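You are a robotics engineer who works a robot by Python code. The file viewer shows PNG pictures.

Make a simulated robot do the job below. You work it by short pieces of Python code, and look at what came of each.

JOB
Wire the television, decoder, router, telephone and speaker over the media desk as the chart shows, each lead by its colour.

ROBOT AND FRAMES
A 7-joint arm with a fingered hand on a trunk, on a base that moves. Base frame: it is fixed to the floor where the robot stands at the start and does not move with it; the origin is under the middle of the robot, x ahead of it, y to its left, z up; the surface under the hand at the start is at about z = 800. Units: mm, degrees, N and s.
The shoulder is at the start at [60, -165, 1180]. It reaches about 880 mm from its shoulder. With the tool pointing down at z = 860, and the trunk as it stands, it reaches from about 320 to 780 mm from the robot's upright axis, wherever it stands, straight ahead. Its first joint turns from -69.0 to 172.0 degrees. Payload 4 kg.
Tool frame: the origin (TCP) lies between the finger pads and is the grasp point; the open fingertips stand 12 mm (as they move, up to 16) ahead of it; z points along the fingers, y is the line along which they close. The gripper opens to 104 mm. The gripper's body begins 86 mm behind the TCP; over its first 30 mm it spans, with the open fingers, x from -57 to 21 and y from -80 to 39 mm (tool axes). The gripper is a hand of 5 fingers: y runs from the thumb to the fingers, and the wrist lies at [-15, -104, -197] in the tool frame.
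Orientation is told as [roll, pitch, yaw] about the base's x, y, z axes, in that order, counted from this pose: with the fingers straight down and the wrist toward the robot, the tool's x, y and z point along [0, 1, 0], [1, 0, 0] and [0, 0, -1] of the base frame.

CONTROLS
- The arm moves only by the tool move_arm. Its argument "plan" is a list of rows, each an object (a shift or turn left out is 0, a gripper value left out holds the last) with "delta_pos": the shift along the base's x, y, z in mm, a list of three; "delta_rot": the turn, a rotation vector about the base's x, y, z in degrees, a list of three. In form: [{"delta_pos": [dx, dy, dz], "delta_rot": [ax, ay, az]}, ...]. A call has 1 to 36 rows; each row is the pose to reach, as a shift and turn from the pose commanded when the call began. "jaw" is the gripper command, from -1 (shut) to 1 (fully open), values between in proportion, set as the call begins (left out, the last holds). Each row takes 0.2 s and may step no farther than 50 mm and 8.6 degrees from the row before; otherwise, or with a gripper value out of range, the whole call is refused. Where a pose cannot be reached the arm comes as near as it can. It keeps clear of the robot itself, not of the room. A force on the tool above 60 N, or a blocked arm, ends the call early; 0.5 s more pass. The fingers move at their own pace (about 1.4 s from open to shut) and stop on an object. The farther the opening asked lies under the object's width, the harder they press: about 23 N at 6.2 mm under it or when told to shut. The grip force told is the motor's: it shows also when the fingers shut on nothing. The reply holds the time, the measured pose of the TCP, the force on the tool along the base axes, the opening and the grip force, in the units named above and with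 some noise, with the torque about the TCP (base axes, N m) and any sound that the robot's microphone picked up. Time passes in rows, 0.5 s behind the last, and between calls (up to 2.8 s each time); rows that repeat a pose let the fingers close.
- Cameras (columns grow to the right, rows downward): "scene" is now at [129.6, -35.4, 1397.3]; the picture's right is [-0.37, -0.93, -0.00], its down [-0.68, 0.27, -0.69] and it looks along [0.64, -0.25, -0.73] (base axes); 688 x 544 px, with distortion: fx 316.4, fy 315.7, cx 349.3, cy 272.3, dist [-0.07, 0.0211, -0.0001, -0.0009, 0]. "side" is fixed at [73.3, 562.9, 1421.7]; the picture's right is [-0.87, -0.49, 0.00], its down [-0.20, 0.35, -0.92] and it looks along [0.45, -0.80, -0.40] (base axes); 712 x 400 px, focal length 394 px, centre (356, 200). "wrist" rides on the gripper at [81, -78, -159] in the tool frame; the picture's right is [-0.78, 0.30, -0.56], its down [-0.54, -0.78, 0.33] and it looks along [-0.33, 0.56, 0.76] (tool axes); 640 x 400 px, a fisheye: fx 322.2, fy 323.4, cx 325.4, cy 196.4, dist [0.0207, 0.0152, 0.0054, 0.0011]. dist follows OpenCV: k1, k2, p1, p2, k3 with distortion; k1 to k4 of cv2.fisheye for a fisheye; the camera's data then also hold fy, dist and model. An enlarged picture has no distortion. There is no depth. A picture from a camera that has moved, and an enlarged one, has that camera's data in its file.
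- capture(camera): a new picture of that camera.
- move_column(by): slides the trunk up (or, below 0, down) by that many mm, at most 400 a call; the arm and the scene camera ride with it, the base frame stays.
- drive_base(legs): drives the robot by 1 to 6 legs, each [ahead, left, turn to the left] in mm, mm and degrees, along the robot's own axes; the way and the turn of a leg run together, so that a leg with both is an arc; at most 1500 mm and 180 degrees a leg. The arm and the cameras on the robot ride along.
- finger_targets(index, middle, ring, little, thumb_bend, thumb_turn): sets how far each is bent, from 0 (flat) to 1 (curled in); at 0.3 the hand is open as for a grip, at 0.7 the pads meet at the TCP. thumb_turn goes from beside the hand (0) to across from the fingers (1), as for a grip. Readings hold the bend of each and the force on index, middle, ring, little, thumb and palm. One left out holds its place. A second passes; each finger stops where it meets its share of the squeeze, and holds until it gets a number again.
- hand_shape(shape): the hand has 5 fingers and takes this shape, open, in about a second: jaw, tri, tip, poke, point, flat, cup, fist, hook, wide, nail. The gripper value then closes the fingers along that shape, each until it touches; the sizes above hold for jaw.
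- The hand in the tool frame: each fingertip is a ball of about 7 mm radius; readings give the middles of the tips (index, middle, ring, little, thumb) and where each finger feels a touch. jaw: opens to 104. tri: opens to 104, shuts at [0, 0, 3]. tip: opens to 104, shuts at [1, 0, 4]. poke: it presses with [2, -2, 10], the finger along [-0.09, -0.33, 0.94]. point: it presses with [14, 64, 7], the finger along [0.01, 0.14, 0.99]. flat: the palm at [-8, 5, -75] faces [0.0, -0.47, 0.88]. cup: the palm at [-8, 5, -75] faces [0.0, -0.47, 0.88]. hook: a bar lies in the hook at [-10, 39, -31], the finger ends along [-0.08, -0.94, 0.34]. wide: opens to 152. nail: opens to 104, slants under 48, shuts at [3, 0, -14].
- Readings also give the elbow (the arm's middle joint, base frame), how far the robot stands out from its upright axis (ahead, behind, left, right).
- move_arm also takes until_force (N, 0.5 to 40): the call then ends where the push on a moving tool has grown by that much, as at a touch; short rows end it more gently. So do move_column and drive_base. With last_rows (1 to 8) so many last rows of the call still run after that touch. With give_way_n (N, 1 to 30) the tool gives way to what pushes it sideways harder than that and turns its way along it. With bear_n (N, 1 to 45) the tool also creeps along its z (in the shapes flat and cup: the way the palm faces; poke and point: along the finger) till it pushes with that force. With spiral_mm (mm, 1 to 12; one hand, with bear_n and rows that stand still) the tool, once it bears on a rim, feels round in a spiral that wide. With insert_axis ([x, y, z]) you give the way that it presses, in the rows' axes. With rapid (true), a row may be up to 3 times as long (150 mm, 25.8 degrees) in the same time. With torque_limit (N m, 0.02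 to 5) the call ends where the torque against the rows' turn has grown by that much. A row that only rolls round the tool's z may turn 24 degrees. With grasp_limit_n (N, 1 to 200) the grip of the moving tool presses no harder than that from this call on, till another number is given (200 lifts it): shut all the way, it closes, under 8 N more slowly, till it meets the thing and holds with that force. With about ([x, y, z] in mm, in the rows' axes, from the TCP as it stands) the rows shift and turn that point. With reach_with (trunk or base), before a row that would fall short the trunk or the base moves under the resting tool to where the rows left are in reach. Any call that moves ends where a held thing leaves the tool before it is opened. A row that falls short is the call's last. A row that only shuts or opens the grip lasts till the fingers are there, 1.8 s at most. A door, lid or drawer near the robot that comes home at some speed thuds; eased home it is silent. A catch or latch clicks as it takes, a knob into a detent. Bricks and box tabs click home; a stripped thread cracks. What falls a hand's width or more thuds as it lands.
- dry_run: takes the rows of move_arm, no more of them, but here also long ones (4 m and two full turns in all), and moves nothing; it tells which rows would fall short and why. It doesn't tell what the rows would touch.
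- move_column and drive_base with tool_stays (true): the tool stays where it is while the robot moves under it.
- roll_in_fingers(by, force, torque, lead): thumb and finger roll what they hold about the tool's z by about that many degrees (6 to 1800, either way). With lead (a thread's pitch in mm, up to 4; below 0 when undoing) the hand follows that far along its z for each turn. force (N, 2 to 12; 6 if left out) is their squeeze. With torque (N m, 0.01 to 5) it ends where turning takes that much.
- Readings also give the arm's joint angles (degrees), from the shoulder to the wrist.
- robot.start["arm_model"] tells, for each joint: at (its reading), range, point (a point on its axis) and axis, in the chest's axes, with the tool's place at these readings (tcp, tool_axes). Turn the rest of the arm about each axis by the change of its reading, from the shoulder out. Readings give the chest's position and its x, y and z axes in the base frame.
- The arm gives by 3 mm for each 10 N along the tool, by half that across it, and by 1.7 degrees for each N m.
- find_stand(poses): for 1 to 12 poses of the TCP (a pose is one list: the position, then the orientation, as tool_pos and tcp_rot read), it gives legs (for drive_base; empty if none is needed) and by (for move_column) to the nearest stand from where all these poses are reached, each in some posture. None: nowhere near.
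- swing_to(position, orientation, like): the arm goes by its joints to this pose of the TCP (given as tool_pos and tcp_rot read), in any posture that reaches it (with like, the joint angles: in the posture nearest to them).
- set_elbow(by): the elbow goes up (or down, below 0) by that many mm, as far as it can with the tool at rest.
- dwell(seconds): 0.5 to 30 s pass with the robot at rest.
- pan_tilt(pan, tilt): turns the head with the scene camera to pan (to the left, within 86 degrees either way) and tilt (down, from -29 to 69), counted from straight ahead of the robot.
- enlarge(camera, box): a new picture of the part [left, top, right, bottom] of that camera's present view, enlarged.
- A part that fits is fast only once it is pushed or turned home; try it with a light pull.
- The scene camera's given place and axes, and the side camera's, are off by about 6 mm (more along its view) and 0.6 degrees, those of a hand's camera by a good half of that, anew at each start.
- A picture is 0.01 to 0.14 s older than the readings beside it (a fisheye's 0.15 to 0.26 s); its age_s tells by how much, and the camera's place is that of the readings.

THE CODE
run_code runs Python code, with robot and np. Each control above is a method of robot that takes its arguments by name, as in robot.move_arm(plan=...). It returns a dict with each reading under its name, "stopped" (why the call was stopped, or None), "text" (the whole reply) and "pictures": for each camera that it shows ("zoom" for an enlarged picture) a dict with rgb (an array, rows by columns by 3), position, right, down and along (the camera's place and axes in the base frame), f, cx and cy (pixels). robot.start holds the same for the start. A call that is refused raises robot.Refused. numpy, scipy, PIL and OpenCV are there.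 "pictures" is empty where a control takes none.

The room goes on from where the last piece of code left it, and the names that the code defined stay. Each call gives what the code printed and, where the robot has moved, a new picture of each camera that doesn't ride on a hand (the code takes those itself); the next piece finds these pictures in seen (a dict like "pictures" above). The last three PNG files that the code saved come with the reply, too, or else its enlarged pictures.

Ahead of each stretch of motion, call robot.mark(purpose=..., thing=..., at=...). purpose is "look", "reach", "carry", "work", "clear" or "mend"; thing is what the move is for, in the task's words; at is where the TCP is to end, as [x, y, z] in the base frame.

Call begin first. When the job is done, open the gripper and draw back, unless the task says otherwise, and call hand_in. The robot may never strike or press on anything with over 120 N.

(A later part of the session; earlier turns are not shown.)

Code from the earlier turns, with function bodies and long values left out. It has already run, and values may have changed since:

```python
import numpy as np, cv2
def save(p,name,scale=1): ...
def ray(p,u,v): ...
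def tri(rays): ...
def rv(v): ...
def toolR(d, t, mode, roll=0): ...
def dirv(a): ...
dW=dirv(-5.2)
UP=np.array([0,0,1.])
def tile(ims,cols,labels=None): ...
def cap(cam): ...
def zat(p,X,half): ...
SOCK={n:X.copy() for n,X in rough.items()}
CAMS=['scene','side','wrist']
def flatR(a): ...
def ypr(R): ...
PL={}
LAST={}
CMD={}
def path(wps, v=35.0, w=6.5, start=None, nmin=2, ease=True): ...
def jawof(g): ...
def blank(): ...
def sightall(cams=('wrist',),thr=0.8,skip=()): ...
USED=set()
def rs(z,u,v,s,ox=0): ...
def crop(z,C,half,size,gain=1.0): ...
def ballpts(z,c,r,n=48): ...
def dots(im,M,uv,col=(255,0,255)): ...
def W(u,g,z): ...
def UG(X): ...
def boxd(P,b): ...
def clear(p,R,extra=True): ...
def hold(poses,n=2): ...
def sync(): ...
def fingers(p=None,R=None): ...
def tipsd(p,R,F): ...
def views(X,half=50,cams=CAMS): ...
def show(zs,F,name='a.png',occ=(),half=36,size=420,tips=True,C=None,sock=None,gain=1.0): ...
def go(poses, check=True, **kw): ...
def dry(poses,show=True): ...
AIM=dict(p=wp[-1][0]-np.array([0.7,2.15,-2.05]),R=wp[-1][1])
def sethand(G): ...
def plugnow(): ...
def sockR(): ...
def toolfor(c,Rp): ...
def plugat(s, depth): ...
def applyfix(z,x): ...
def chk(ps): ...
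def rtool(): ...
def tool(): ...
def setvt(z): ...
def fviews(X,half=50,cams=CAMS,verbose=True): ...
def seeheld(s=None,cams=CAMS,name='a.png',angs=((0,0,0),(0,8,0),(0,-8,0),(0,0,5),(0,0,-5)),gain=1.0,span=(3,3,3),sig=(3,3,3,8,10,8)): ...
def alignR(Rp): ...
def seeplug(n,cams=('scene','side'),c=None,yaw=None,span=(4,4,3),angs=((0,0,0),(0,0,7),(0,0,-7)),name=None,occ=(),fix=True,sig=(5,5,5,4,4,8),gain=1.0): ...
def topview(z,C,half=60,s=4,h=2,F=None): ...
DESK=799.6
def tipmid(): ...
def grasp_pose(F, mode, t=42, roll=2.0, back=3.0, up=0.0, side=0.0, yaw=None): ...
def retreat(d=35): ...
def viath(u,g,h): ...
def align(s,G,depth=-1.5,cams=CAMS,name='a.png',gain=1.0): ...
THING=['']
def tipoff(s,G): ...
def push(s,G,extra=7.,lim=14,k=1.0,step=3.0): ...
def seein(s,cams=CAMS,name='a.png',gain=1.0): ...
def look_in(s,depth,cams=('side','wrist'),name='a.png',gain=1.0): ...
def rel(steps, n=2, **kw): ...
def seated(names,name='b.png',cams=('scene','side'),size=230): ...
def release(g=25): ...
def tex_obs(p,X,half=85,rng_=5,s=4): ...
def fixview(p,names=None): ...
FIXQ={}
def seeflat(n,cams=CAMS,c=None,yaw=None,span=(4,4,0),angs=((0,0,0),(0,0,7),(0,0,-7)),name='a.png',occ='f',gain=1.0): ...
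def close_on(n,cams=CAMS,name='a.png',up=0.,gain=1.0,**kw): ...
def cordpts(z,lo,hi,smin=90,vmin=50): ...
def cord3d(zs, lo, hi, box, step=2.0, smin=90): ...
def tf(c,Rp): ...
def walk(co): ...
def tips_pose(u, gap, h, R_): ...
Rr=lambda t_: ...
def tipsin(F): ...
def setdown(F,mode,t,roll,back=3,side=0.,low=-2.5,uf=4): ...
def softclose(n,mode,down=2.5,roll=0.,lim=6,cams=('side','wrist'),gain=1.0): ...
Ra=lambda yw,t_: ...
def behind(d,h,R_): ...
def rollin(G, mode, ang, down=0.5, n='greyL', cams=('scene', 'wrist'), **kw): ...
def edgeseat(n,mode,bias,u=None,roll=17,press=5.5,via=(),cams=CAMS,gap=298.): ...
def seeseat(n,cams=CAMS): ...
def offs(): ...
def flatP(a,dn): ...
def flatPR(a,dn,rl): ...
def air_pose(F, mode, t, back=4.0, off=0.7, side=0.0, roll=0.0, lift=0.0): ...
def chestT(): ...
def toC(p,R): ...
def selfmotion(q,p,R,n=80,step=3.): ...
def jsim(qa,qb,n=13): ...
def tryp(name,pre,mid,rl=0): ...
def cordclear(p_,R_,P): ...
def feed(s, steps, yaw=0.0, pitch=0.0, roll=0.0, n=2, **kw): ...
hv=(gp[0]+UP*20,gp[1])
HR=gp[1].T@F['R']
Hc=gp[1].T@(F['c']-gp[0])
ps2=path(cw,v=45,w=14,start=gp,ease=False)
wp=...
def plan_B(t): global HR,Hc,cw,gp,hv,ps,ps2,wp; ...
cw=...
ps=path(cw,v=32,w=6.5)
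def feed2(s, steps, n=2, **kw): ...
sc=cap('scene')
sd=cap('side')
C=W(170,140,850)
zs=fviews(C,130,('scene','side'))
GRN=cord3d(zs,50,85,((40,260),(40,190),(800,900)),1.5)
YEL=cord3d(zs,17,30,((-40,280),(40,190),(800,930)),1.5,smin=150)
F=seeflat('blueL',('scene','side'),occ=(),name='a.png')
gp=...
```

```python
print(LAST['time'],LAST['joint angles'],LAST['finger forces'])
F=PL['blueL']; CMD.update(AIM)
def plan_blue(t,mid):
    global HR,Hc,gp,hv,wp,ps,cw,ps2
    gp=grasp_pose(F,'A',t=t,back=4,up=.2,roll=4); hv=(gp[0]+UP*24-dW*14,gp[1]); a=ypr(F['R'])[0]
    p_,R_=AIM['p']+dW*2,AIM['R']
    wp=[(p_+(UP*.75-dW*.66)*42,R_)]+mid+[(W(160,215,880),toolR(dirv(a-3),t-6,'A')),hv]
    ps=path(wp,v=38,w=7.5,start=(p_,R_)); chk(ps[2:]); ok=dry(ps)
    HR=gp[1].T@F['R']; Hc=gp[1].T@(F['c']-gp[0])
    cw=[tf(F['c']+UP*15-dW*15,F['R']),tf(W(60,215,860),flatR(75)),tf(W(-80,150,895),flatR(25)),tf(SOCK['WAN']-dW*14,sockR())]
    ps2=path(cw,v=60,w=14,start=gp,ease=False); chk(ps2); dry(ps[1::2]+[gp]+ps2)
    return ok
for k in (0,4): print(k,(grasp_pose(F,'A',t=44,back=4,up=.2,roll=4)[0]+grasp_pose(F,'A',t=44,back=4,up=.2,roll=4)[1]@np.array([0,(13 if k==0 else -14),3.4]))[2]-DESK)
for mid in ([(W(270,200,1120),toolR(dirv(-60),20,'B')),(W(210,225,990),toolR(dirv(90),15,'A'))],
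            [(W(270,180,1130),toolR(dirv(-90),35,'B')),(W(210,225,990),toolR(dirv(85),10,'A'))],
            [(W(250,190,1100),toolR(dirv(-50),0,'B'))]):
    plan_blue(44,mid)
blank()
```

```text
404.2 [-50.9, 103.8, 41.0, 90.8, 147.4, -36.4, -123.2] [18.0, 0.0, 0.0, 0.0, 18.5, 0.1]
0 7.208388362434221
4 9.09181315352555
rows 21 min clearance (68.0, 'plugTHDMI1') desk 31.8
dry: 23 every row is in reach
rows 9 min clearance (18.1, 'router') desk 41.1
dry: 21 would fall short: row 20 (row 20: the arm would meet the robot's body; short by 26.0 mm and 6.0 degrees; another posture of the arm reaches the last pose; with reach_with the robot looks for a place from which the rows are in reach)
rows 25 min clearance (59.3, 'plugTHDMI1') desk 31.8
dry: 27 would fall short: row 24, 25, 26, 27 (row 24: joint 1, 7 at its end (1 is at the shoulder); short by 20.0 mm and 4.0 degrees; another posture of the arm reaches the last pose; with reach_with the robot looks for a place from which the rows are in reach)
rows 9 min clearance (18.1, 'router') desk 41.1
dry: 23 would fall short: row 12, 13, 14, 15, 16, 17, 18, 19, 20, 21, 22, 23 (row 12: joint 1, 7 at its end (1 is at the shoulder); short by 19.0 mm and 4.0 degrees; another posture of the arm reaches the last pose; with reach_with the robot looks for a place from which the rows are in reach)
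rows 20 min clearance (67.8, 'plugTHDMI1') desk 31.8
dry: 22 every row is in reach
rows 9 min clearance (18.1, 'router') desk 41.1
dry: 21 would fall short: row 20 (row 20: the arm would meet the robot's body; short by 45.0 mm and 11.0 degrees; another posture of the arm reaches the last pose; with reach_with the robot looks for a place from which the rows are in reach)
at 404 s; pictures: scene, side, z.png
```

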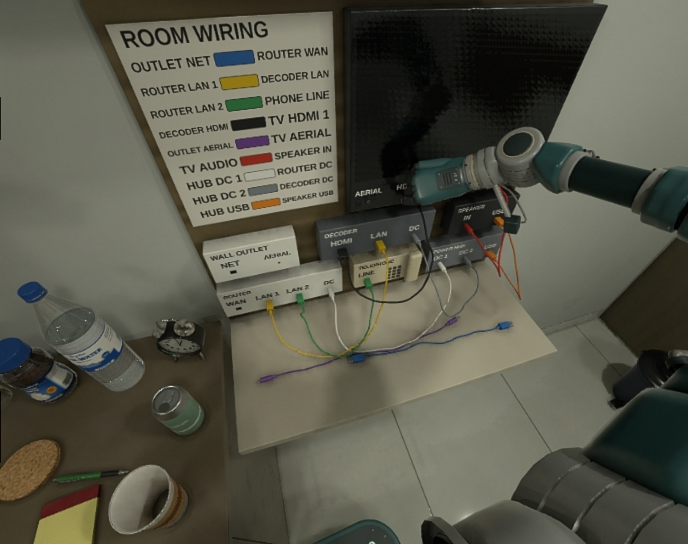

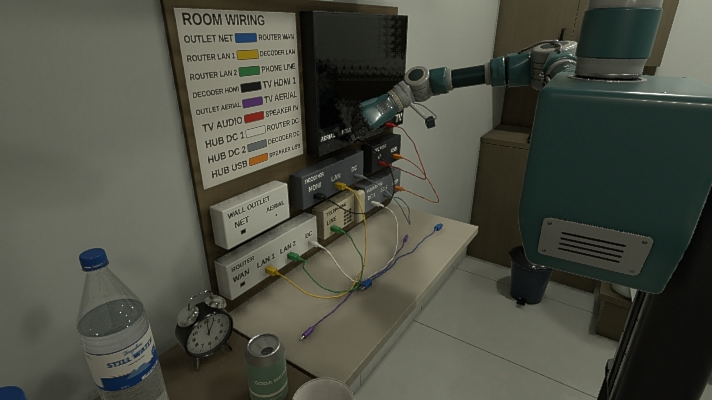

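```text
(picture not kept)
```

```python
sc=cap('scene'); sd=cap('side')
for nm,a,b in (('clock top',(166,320),(200,294)),('bottle cap',(35,290),(93,257)),('can top',(169,398),(263,346))):
    X,e=tri([ray(sc,*a),ray(sd,*b)]); print(nm,UG(X).round(),np.round(e,1))
def plan_blue(t,mid,cwm,v2=60,w2=12):
    global HR,Hc,gp,hv,wp,ps,cw,ps2
    gp=grasp_pose(F,'A',t=t,back=4,up=.2,roll=-3.5); hv=(gp[0]+UP*24-dW*14,gp[1]); a=ypr(F['R'])[0]
    p_,R_=AIM['p']+dW*2,AIM['R']
    wp=[(p_+(UP*.75-dW*.66)*42,R_)]+mid+[(W(160,215,880),toolR(dirv(a-3),t-6,'A')),hv]
    ps=path(wp,v=38,w=7.5,start=(p_,R_))
    HR=gp[1].T@F['R']; Hc=gp[1].T@(F['c']-gp[0])
    cw=[tf(F['c']+UP*15-dW*15,F['R'])]+[tf(a_,b_) for a_,b_ in cwm]+[tf(SOCK['WAN']-dW*40,sockR()),tf(SOCK['WAN']-dW*14,sockR())]
    ps2=path(cw,v=v2,w=w2,start=gp,ease=False); chk(ps2); dry(ps[1::2]+[gp]+ps2+[(ps2[-1][0]+dW*5,rv(UP*-8)@ps2[-1][1])])
m1=[(W(270,200,1120),toolR(dirv(-60),20,'B')),(W(210,225,990),toolR(dirv(90),15,'A'))]
for t in (36,44):
  for cwm in ([(W(60,215,860),flatR(75)),(W(-80,150,895),flatR(25))],[(W(40,210,865),flatR(78)),(W(-75,125,895),flatR(45))]):
    plan_blue(t,m1,cwm)
print(UG(ps2[-1][0]+ps2[-1][1]@np.array([-15,-104,-197.])).round())
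blank()
```

```text
clock top [-238.   53.  968.] [0.3 0.3]
bottle cap [-386.   59. 1125.] [1.2 1.2]
can top [-236.  210.  928.] [0.5 0.5]
rows 10 min clearance (16.4, 'router') desk 46.2
dry: 23 would fall short: row 20 (row 20: the arm would meet the robot's body; short by 14.0 mm and 6.0 degrees; another posture of the arm reaches the last pose; with reach_with the robot looks for a place from which the rows are in reach)
rows 11 min clearance (16.4, 'router') desk 46.4
dry: 24 every row is in reach
rows 10 min clearance (18.0, 'router') desk 44.8
dry: 23 would fall short: row 17 (row 17: the arm would meet the robot's body; short by 18.0 mm and 6.0 degrees; another posture of the arm reaches the last pose; with reach_with the robot looks for a place from which the rows are in reach)
rows 11 min clearance (18.0, 'router') desk 44.9
dry: 24 every row is in reach
[-216.  166. 1021.]
at 404 s; pictures: scene, side, z.png
```

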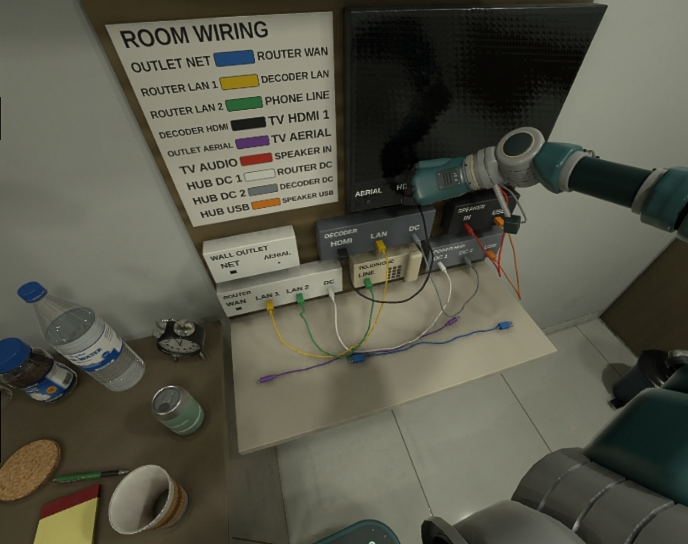

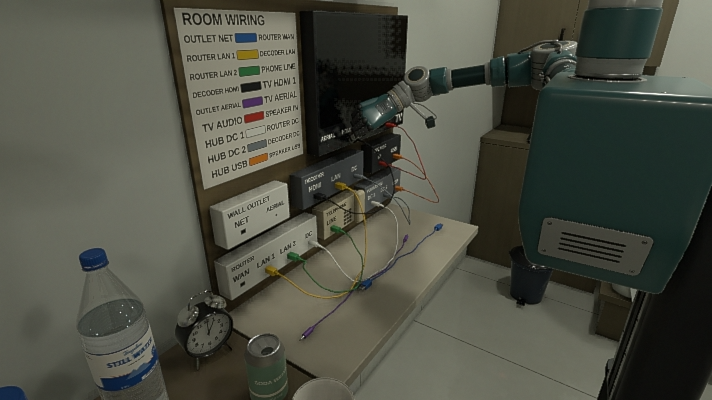

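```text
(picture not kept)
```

```python
robot.mark(purpose='clear',thing='black lead, plug in TV HDMI 1',at=retreat(42)[0].round().tolist())
CMD.update(AIM); go([(AIM['p']+dW*2,AIM['R'])]*3,jaw=jawof(28),check=False)
CWM=[(W(40,210,865),flatR(78)),(W(-75,125,895),flatR(45))]
AIM['p']=AIM['p']-dW*2; plan_blue(42,m1,CWM); AIM['p']=AIM['p']+dW*2; CMD.update(AIM); chk(ps[2:])
THING[0]='blue lead, plug'
robot.mark(purpose='reach',thing='blue lead, left plug',at=gp[0].round().tolist())
r=go(hold(ps,2),jaw=jawof(25))
F=seeflat('blueL'); seated(['DHDMI','THDMI1'])
```

```text
t 405.3 pos [602.7, -365.1, 1138.1] rot [-48.2, 0.2, 86.9] F [0.2, -0.3, 0.6] gap 26.8 grip 0.1 q [-51, 104, 41, 90, 148, -37, -124]  
    err to target [ 3.   0.2 -3. ] [-0.1  0.   0.3] bias [ 3.   0.2 -3. ] [-0.1  0.   0.3]
rows 11 min clearance (17.6, 'router') desk 45.3
dry: 24 every row is in reach
rows 21 min clearance (67.6, 'plugTHDMI1') desk 35.6
t 411.3 pos [455.0, -196.5, 835.3] rot [42.3, -3.6, -6.0] F [0.1, -0.1, -0.2] gap 25.4 grip 0.1 q [-4, 58, -32, 101, 74, -12, 24]  
    err to target [ 0.9 -0.6 -1.6] [ 0.3 -0.1  0.3] bias [ 0.9 -0.6 -1.6] [ 0.3 -0.1  0.3]
    scene 5 [-0.01  0.    0.05 -0.   -0.01  0.  ];    side 5 [ 0.02 -0.    0.03  0.   -0.   -0.  ];    wrist 25 [-0.61  1.4  -0.1   0.01  0.01  0.01]; seen-read [-0.3 -0.1 -0.2] seen-aim [ 0.6 -0.7 -1.7]
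blueL u,gap,z [151.1 169.3 806.5] ypr [83.8  0.6  1.2] desk 799.6 [0.91, 0.83, 0.94] sd [0.05 0.05 0.08 0.68 0.35 0.24]
   tips in plug frame [array([-4.2, -6.4, 27.6]), array([-5.4, 33.5, 24.7])] clear (110.3, 'plugLINE', 33.6)
DHDMI body off face 0.6 [-1.3  1.2  3.1] [0.43, 0.9]
THDMI1 body off face 0.3 [ 2.9  1.2 -2. ] [0.94, 0.73]
at 411 s; pictures: scene, side, a.png, b.png
```

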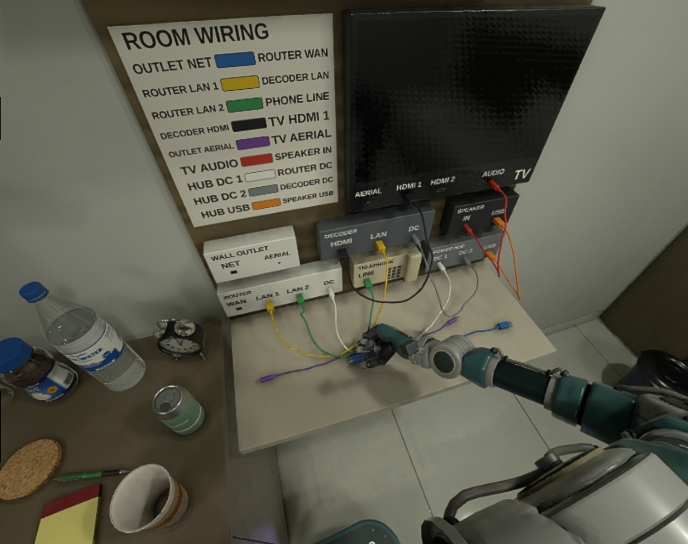

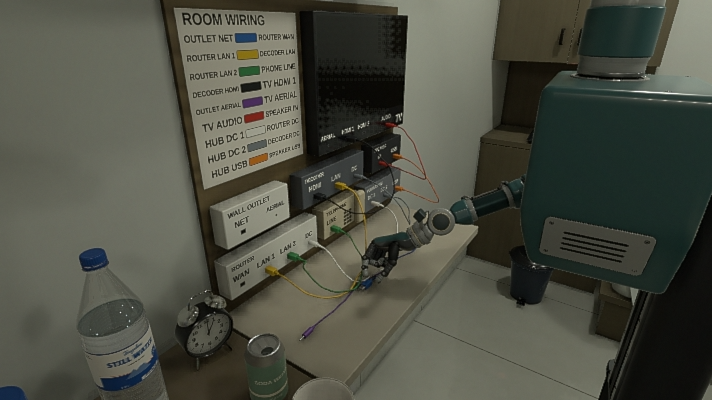

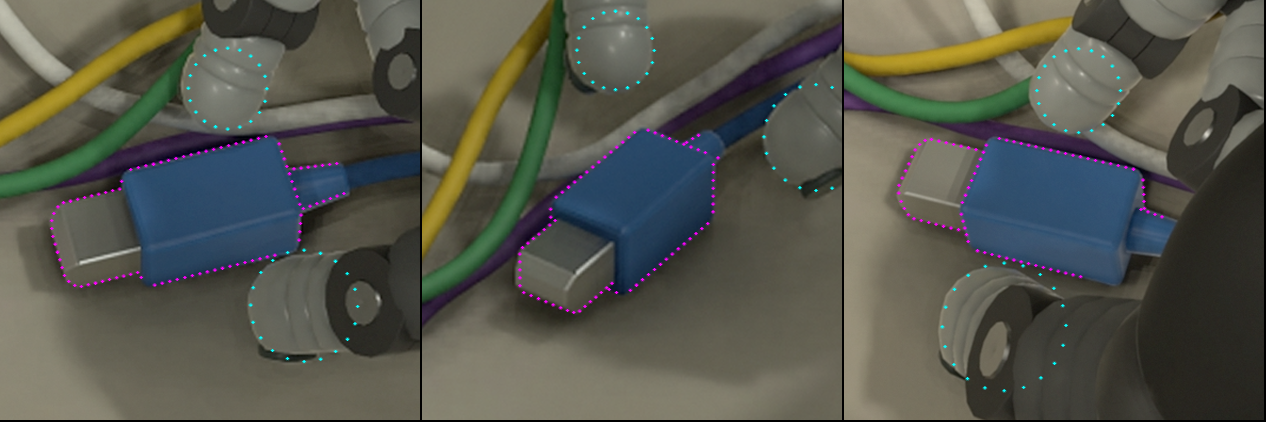

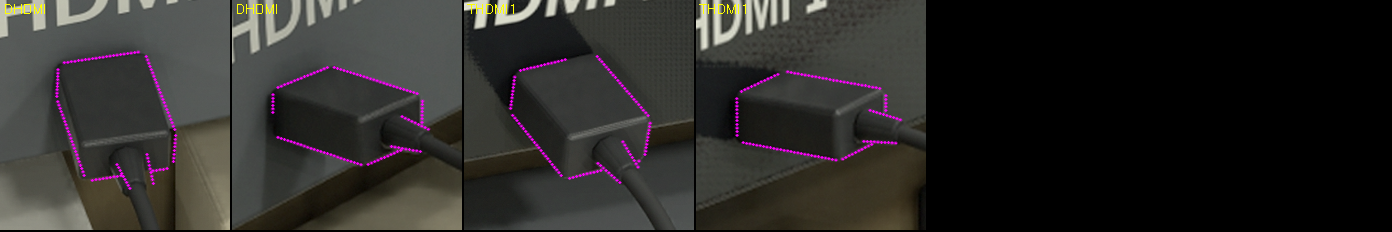

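```python
gp=grasp_pose(F,'A',t=42,back=3.5,up=.1,roll=-3.5,side=-2.8)
sync(); r=go(hold(path([(gp[0]+UP*14-dW*1.0,gp[1]),gp],v=5,w=2),1),until_force=4); print(LAST['finger forces'])
F=seeflat('blueL'); tipsin(F)
```

```text
t 413.2 pos [467.3, -195.8, 814.2] rot [42.0, -3.6, -6.1] F [0.2, -1.0, 1.8] gap 25.8 grip 0.1 q [1, 56, -37, 95, 82, -10, 16]  
    err to target [2.  0.5 1.4] [-0.  -0.1  0.1] bias [ 2.6 -0.2 -0.3] [ 0.1 -0.4  0.4]
[0.0, 0.0, 0.0, 0.0, 0.8, 0.0]
    scene 5 [-0.05  0.01  0.19 -0.   -0.   -0.  ];    side 5 [ 0.02 -0.01  0.03  0.   -0.   -0.  ];    wrist 13 [-0.38 -0.25 -1.28  0.05  0.11 -0.02]; seen-read [ 0.3 -0.2 -1.4] seen-aim [ 2.9 -0.5 -1.7]
blueL u,gap,z [151.2 169.3 806.5] ypr [83.8  0.3  0.6] desk 799.7 [0.88, 0.84, 0.96] sd [0.05 0.06 0.08 0.74 0.4  0.28]
   tips in plug frame [array([ -2.6, -19.6,   5.3]), array([-2.8, 19.5,  3.1])] clear (100.1, 'plugLINE', 11.3)
tips in plug frame [array([ -2.6, -19.6,   5.3]), array([-2.8, 19.5,  3.1])] forces [0.0, 0.0, 0.0, 0.0, 0.8, 0.0] F [0.2, -1.0, 1.8] [0.05, 0.16, -0.22] touch-centre [None, array([  1.3,   1.1, -11. ])]
at 413 s; pictures: scene, side, a.png
```

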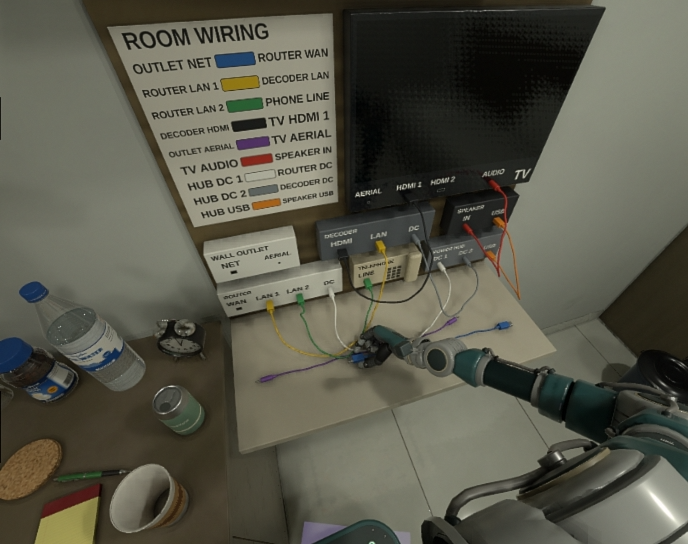

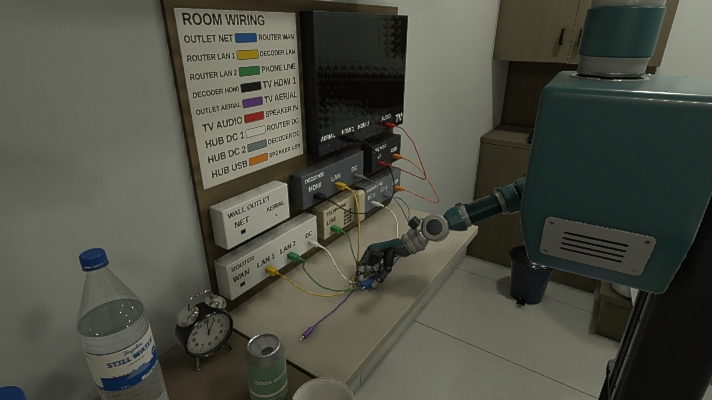

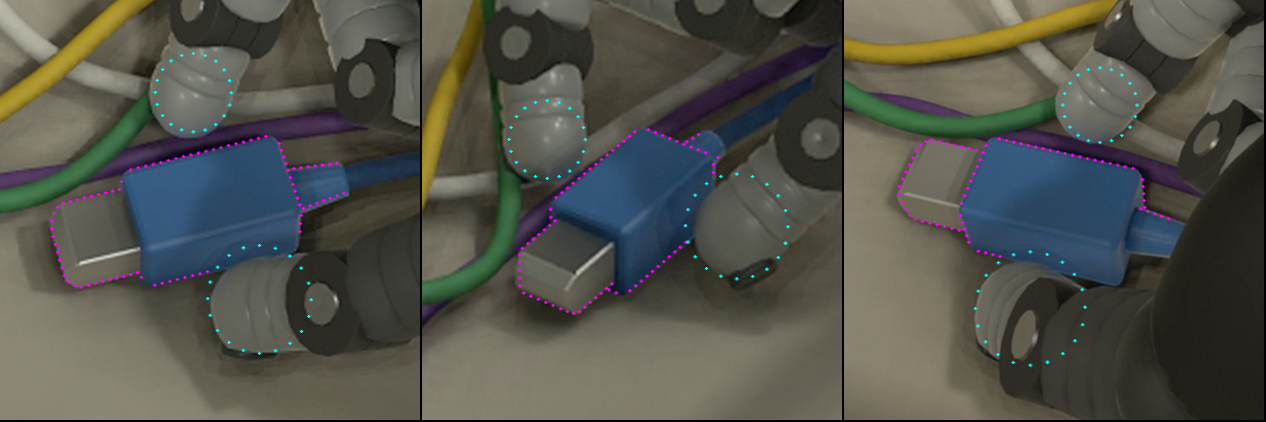

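```python
CMD.update(AIM); piv=AIM['p']+AIM['R']@np.array([0,-14,3.]); Q=rv(F['R'][:,0]*1.6)
tg=(piv+Q@(AIM['p']-piv)-UP*0.2,Q@AIM['R']); print((tg[0]+tg[1]@np.array([0,13,4.]))[2]-(AIM['p']+AIM['R']@np.array([0,13,4.]))[2])
go([tg]*3,jaw=-1,check=False)
G=seeplug('blueL',CAMS,span=(3,3,1),angs=((0,0,0),(0,0,5),(0,0,-5)),name='a.png',occ='f',sig=(3,2,1,4,4,5)); tipsin(G); sethand(G)
```

```text
-0.9542215189596845
t 414.2 pos [467.5, -196.5, 812.4] rot [42.0, -1.8, -6.1] F [-0.3, -0.4, 2.1] gap 8.5 grip 16.8 q [2, 56, -36, 95, 81, -12, 18]  
    err to target [ 2.7 -0.9 -1.5] [ 0.2 -0.2  0.3] bias [ 2.7 -0.9 -1.5] [ 0.2 -0.2  0.3]
    scene 5 [ 0.02  0.   -0.01 -0.   -0.    0.  ];    side 5 [ 0.02 -0.    0.03  0.   -0.   -0.  ];    wrist 10 [ 0.45  0.37 -1.66  0.04  0.11 -0.04]; seen-read [-0.6 -0.7  0.3] seen-aim [ 2.1 -1.6 -1.2]
blueL u,gap,z [151.3 168.6 805.8] ypr [84.7  2.1  1.3] desk 798.9 [0.91, 0.78, 0.79] sd [0.07 0.12 0.16 1.27 0.49 0.37]
tips in plug frame [array([ -4.2, -11.8,   4.3]), array([-3.1, 14.4,  4.7])] forces [8.3, 0.0, 0.1, 0.0, 9.5, 0.0] F [-0.3, -0.4, 2.1] [-0.44, -0.48, 2.1] touch-centre [array([1. , 4.7, 1.1]), array([-0.8, -4.1, -2.3])]
at 414 s; pictures: scene, side, a.png
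```

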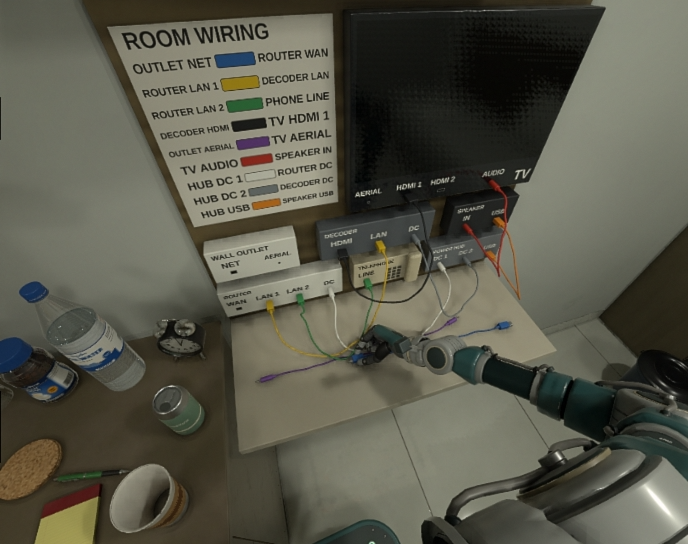

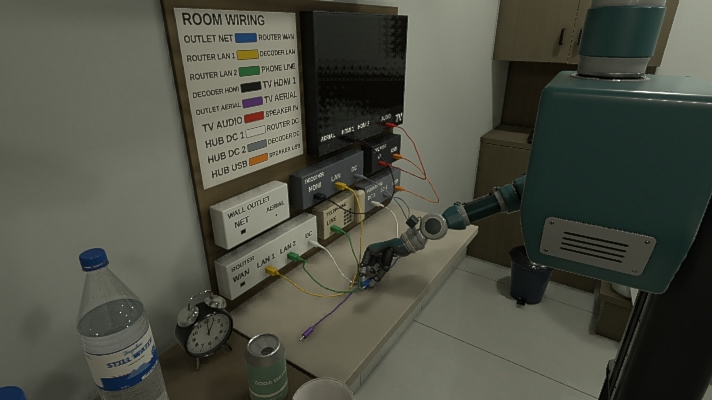

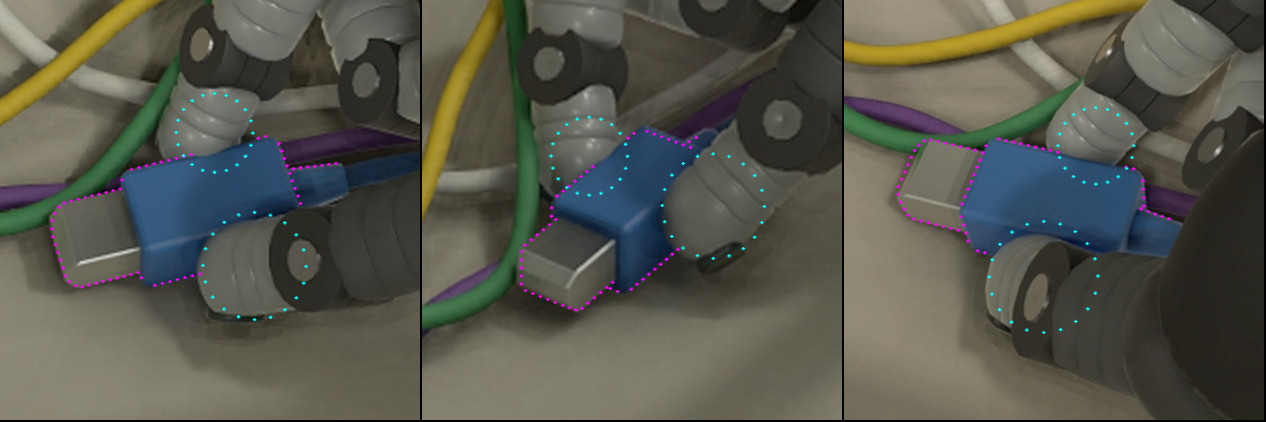

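```python
cw=[toolfor(G['c']+UP*9-dW*14,G['R']),toolfor(W(130,215,840),G['R']),toolfor(W(35,215,868),flatR(78)),toolfor(W(-75,125,895),flatR(45)),toolfor(plugat('WAN',-22),flatR(-2)),toolfor(plugat('WAN',-9),sockR())]
sync(); ps=path(cw,v=26,w=6); chk(ps); ok=dry(ps)
print([UG(a+b@np.array([-15,-104,-197.])).round().tolist() for a,b in ps[-9::2]])
if ok:
    robot.mark(purpose='carry',thing='blue lead, plug to router WAN',at=cw[-1][0].round().tolist())
    r=go(hold(ps,2)); G=seeheld('WAN',angs=((0,0,0),(0,8,0),(0,-8,0),(5,0,0),(-5,0,0)))
else: blank()
```

```text
rows 23 min clearance (34.3, 'plugLAN1') desk 18.9
dry: 23 every row is in reach
[[-80.0, 292.0, 1037.0], [-126.0, 275.0, 1035.0], [-168.0, 249.0, 1033.0], [-204.0, 209.0, 1031.0], [-219.0, 179.0, 1031.0]]
t 421.7 pos [618.2, 53.3, 897.2] rot [40.0, -3.5, -95.4] F [0.4, 0.1, 0.0] gap 6.7 grip 10.4 q [41, -14, -55, 53, -28, -104, 153]  
    err to target [ 2.4 -0.5  0.7] [-0.1 -0.1  0.2] bias [ 4.5 -2.1 -0.5] [-0.5 -0.2  0.4]
    scene 5 [-0.01 -0.    0.14 -0.   -0.   -0.  ];    side 4 [ 0.02 -0.01  0.05  0.   -0.   -0.01];    wrist 22 [0.42 1.89 0.93 0.01 0.05 0.12]; seen-read [-2.4  2.2 -1.4] seen-aim [ 2.1  0.1 -1.8]
plug [-104.8   35.5  888.8] moved in hand [0.5 0.  0.1] [-1.3  0.5  2.3] q [0.81, 0.95] sd [0.2  0.33 0.57 1.69 0.83 0.55]
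tip to socket (right, gap, up) [-2.75  8.62 -0.72] yaw,pitch,roll [ 2.3 -0.5 -1.5]
at 422 s; pictures: scene, side, a.png
```

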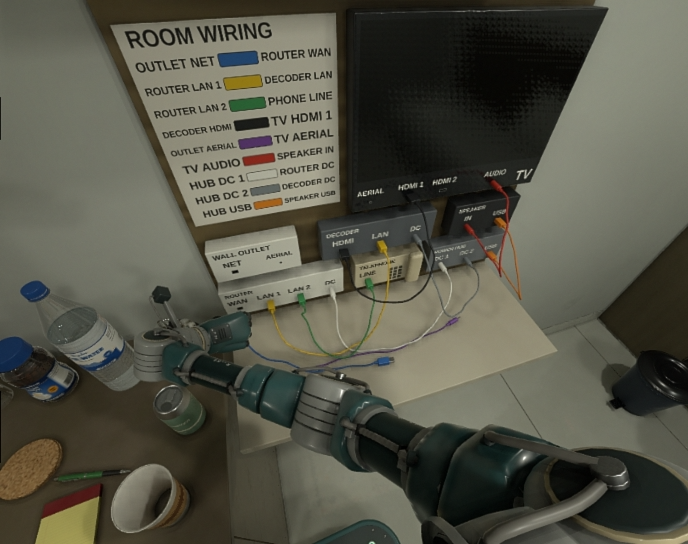

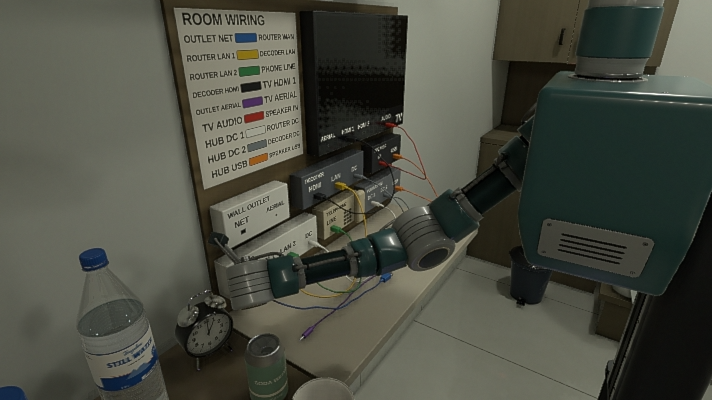

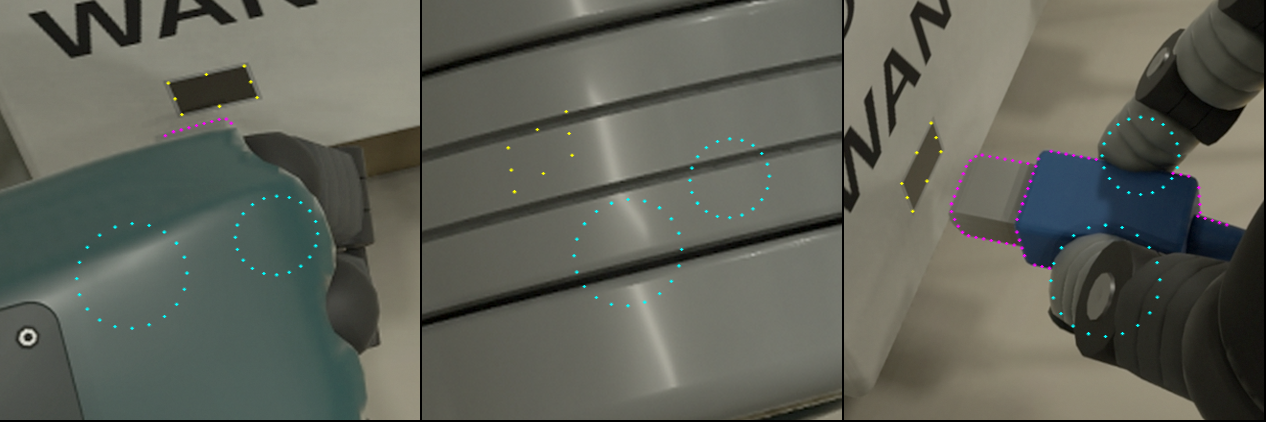

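```python
G=align('WAN',G,depth=-2,cams=('scene','wrist')); print(LAST['finger forces'],FIXQ)
save(tile([crop(z,G['c']+dW*22,22,600,1.0)[0] for z in G['zs']],2),'b.png')
```

```text
t 423.0 pos [623.8, 50.3, 896.7] rot [40.4, -1.8, -98.1] F [0.4, 0.0, 0.3] gap 6.7 grip 10.3 q [44, -14, -56, 50, -24, -104, 157]  
    err to target [ 1.5 -3.1  0.4] [ 0.3 -0.  -0.2] bias [ 3.7 -3.  -1.5] [-0.4 -0.2  0. ]
    scene 4 [-0.03  0.01  0.08 -0.01 -0.   -0.  ];    wrist 18 [ 0.51 -0.27 -1.17  0.08  0.1   0.04]; seen-read [-1.   2.2 -0.1] seen-aim [ 2.6 -0.8 -1.5]
plug [-103.2   29.   891.5] moved in hand [-0.7  1.   1.9] [-1.4  1.4 -0.8] q [1.0, 0.89] sd [0.16 0.24 0.41 1.24 0.72 0.47]
tip to socket (right, gap, up) [0.42 2.1  1.5 ] yaw,pitch,roll [-1.1 -1.4 -1.4]
[11.2, 0.1, 0.1, 0.0, 11.1, 0.0] {'side': 0.17, 'sidesd': [0.09, 0.06, 0.18], 'wrist': 0.18, 'wristsd': [0.09, 0.07, 0.13], 'scene': 0.2, 'scenesd': [0.07, 0.08, 0.15]}
at 423 s; pictures: scene, side, a.png, b.png
```

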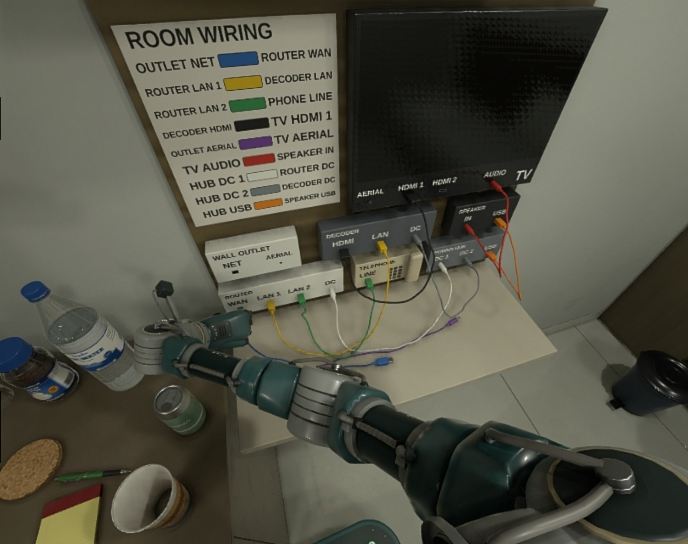

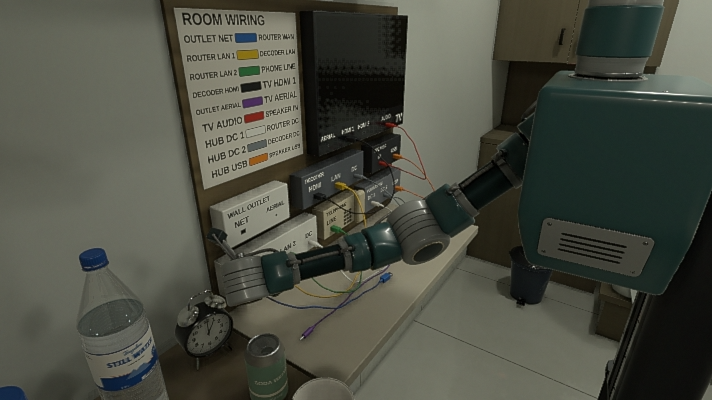

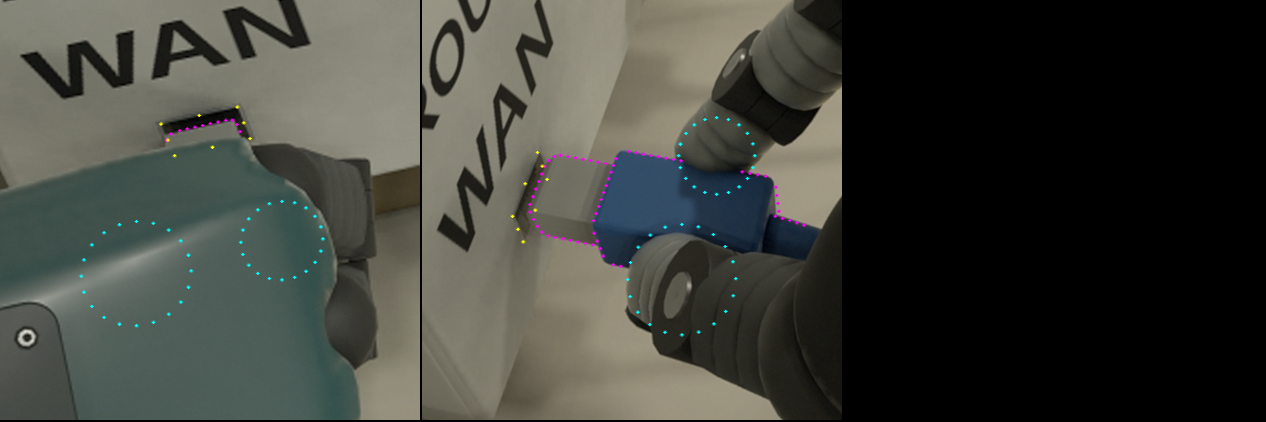

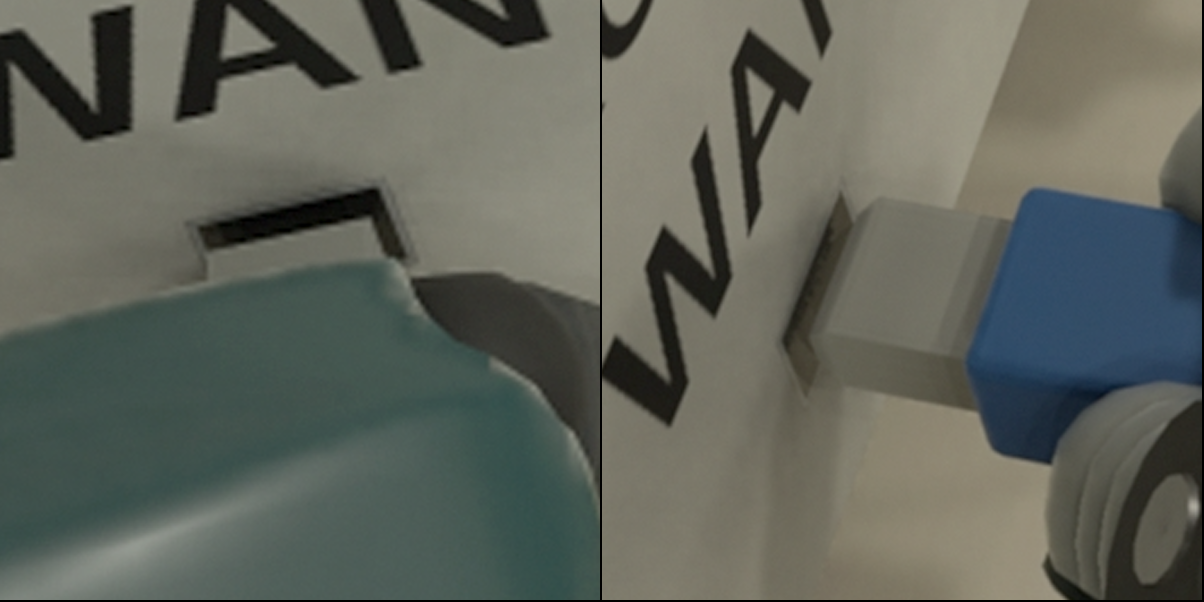

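```python
C=G['c']+dW*22; zs=G['zs']; Ms=[crop(z,C,22,600)[1] for z in zs]
def un(k,u,v): M=Ms[k]; return ray(zs[k],(u-M[0,2])/M[0,0],(v-M[1,2])/M[1,1])
for nm,a,b in (('nose L',(207,250),(233,338)),('nose R',(372,219),(283,200)),('hole TL',(198,227),(183,345)),('hole TR',(380,191),(241,195))):
    X,e=tri([un(0,*a),un(1,*b)]); print(nm,(UG(X)-UG(SOCK['WAN'])).round(2),np.round(e,2))
zz=[applyfix(zat(cap(c),C,22),fixview(cap(c))[0]) for c in ('scene','wrist')]
ims=[]
for z in zz:
    im,M=crop(z,C,14,640,0.8); g=im.astype(np.float32); g=np.clip((g-np.median(g))*2.2+128,0,255).astype(np.uint8); ims.append(g)
save(tile(ims,2),'b.png')
```

```text
nose L [-5.73  4.3   6.2 ] [0.47 0.47]
nose R [6.01 4.17 5.72] [0.21 0.21]
hole TL [-6.46  0.57  4.8 ] [0.28 0.28]
hole TR [6.52 0.47 4.33] [0.13 0.13]
at 423 s; pictures: b.png
```

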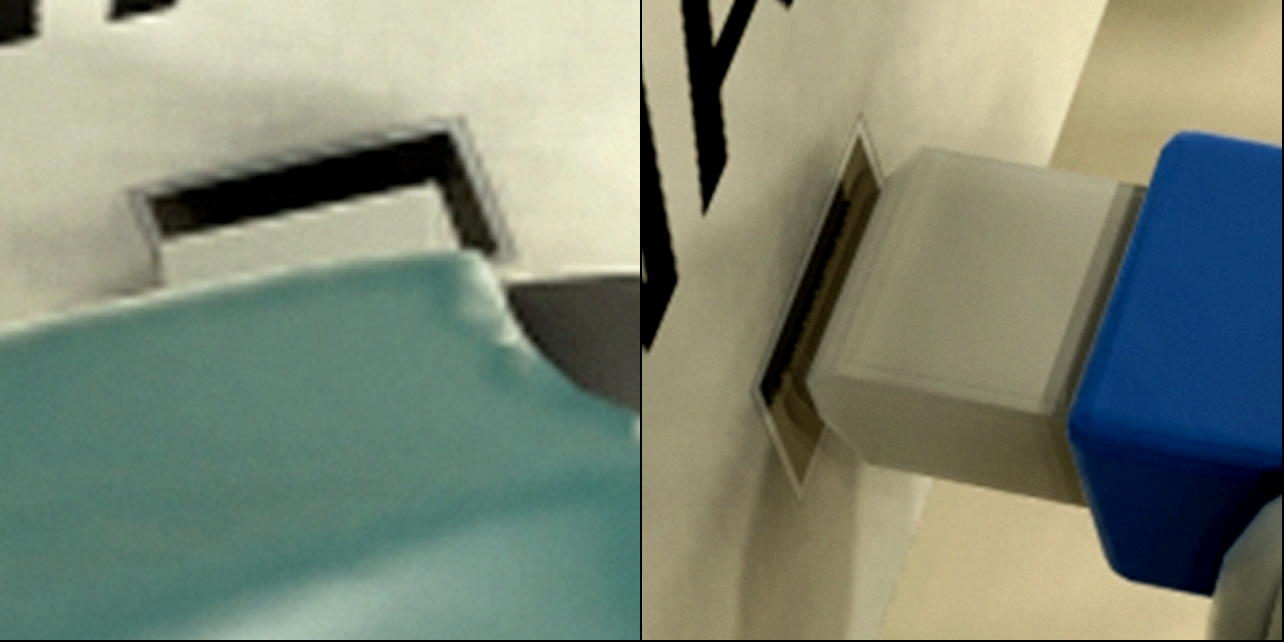

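```python
sethand(G)
r=feed2('WAN',[(0.3,-.25,-1.6,.6,1),(1.5,-.25,-1.6,.8,1.2),(5,-.25,-1.6,.8,1.2),(9,-.25,-1.6,.5,1.2),(12.5,-.4,-1.6,0,1.2),(15.5,-.7,-1.7,-1.5,1.2),(18,-1,-1.8,-3,1.2)])
G=look_in('WAN',9,cams=('scene','wrist'))
```

```text
t 425.0 pos [637.5, 53.5, 894.9] rot [41.5, -2.0, -101.3] F [-10.8, -1.8, 3.1] gap 6.2 grip 22.4 q [51, -17, -67, 39, -9, -102, 166]  
    err to target [-0.8 -1.1 -0.7] [-0.7  0.  -0.2] bias [-0.8 -1.1 -0.7] [-0.7  0.  -0.2]
F(in,right,up) [-11.    3.5   2.6] [26.4, 0.0, 0.0, 0.0, 23.0, 0.0] [0.2, 13.8, 5.2] [-1.2, -9.5, 3.2] T [-0.03, 0.02, -0.1]
    scene 4 [-0.02  0.01 -0.02 -0.01 -0.01 -0.  ];    wrist 13 [ 1.1   0.56 -1.26  0.05  0.08 -0.05]; seen-read [-2.5  0.5 -0.7] seen-aim [-3.2 -0.6 -1.4]
tip [ 0.1 -7.9  0.6] ypr [-2.1  4.  -1.4] [0.91] pinch [-1.8 -0.3  3. ]
at 425 s; pictures: scene, side, a.png
```

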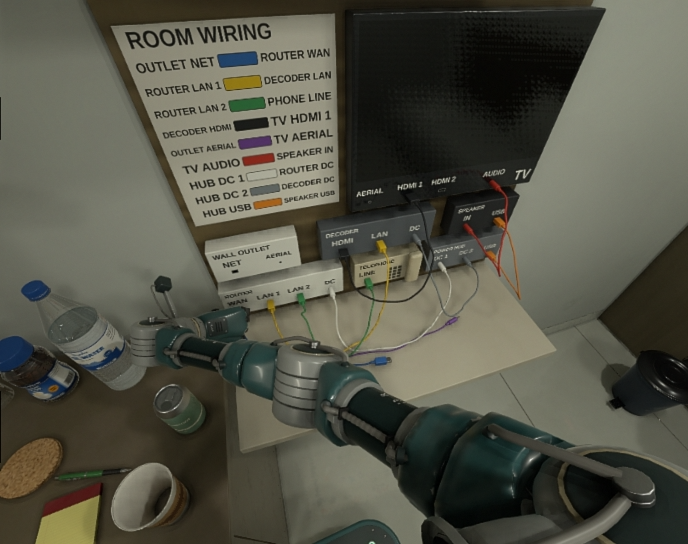

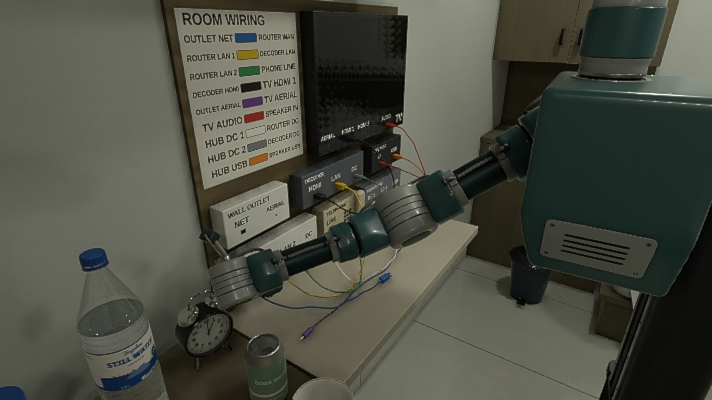

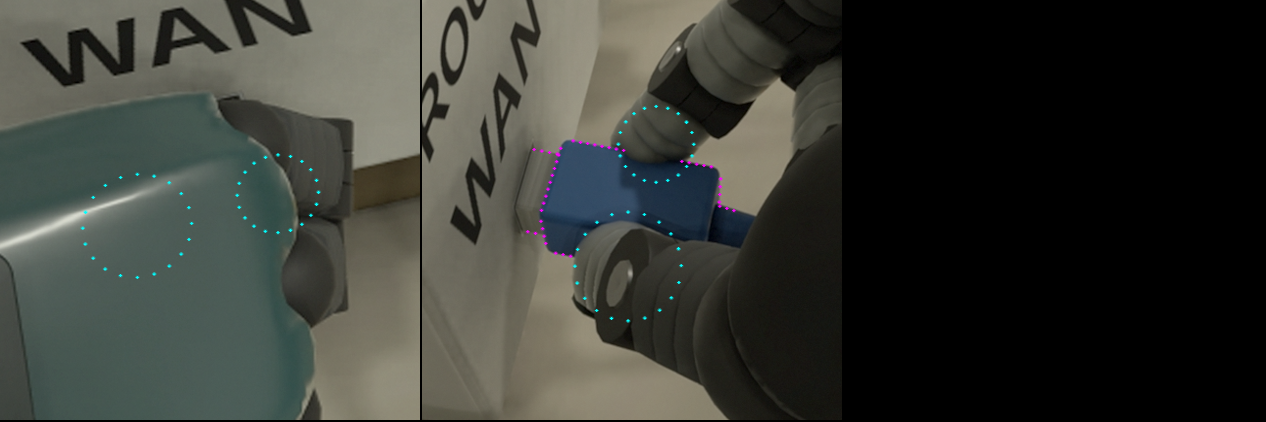

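```python
r=feed2('WAN',[(0,.5,.5,1,-1),(1.5,.7,.7,1.5,-1.5),(4,.7,.7,1.5,-1.5),(6.5,.6,.7,1.5,-1.5),(8,.6,.7,1.5,-1.5)])
G=look_in('WAN',12,cams=('wrist',))
```

```text
t 426.5 pos [642.9, 52.0, 897.1] rot [39.6, -1.9, -99.6] F [-14.8, -0.5, 4.5] gap 6.3 grip 23.0 q [55, -15, -75, 38, 1, -101, 166]  
    heard snap
    err to target [-3.3 -0.8  0.2] [-0.4  0.3 -0. ] bias [-3.3 -0.8  0.2] [-0.4  0.3 -0. ]
F(in,right,up) [-15.2   3.3   3.5] [25.1, 0.0, 0.1, 0.0, 22.4, 0.0] [0.2, 13.8, 5.2] [-2.3, -9.7, 3.7] T [-0.01, -0.01, -0.1]
    wrist 11 [ 0.67  0.16 -1.41  0.04  0.04 -0.04]; seen-read [-1.8  0.8 -1.4] seen-aim [-5.   0.1 -1.2]
tip [ -1.1 -13.5   1.8] ypr [ 2.4  4.  -3. ] [0.97] pinch [-1.6  0.2  2.6]
at 427 s; pictures: scene, side, a.png
```

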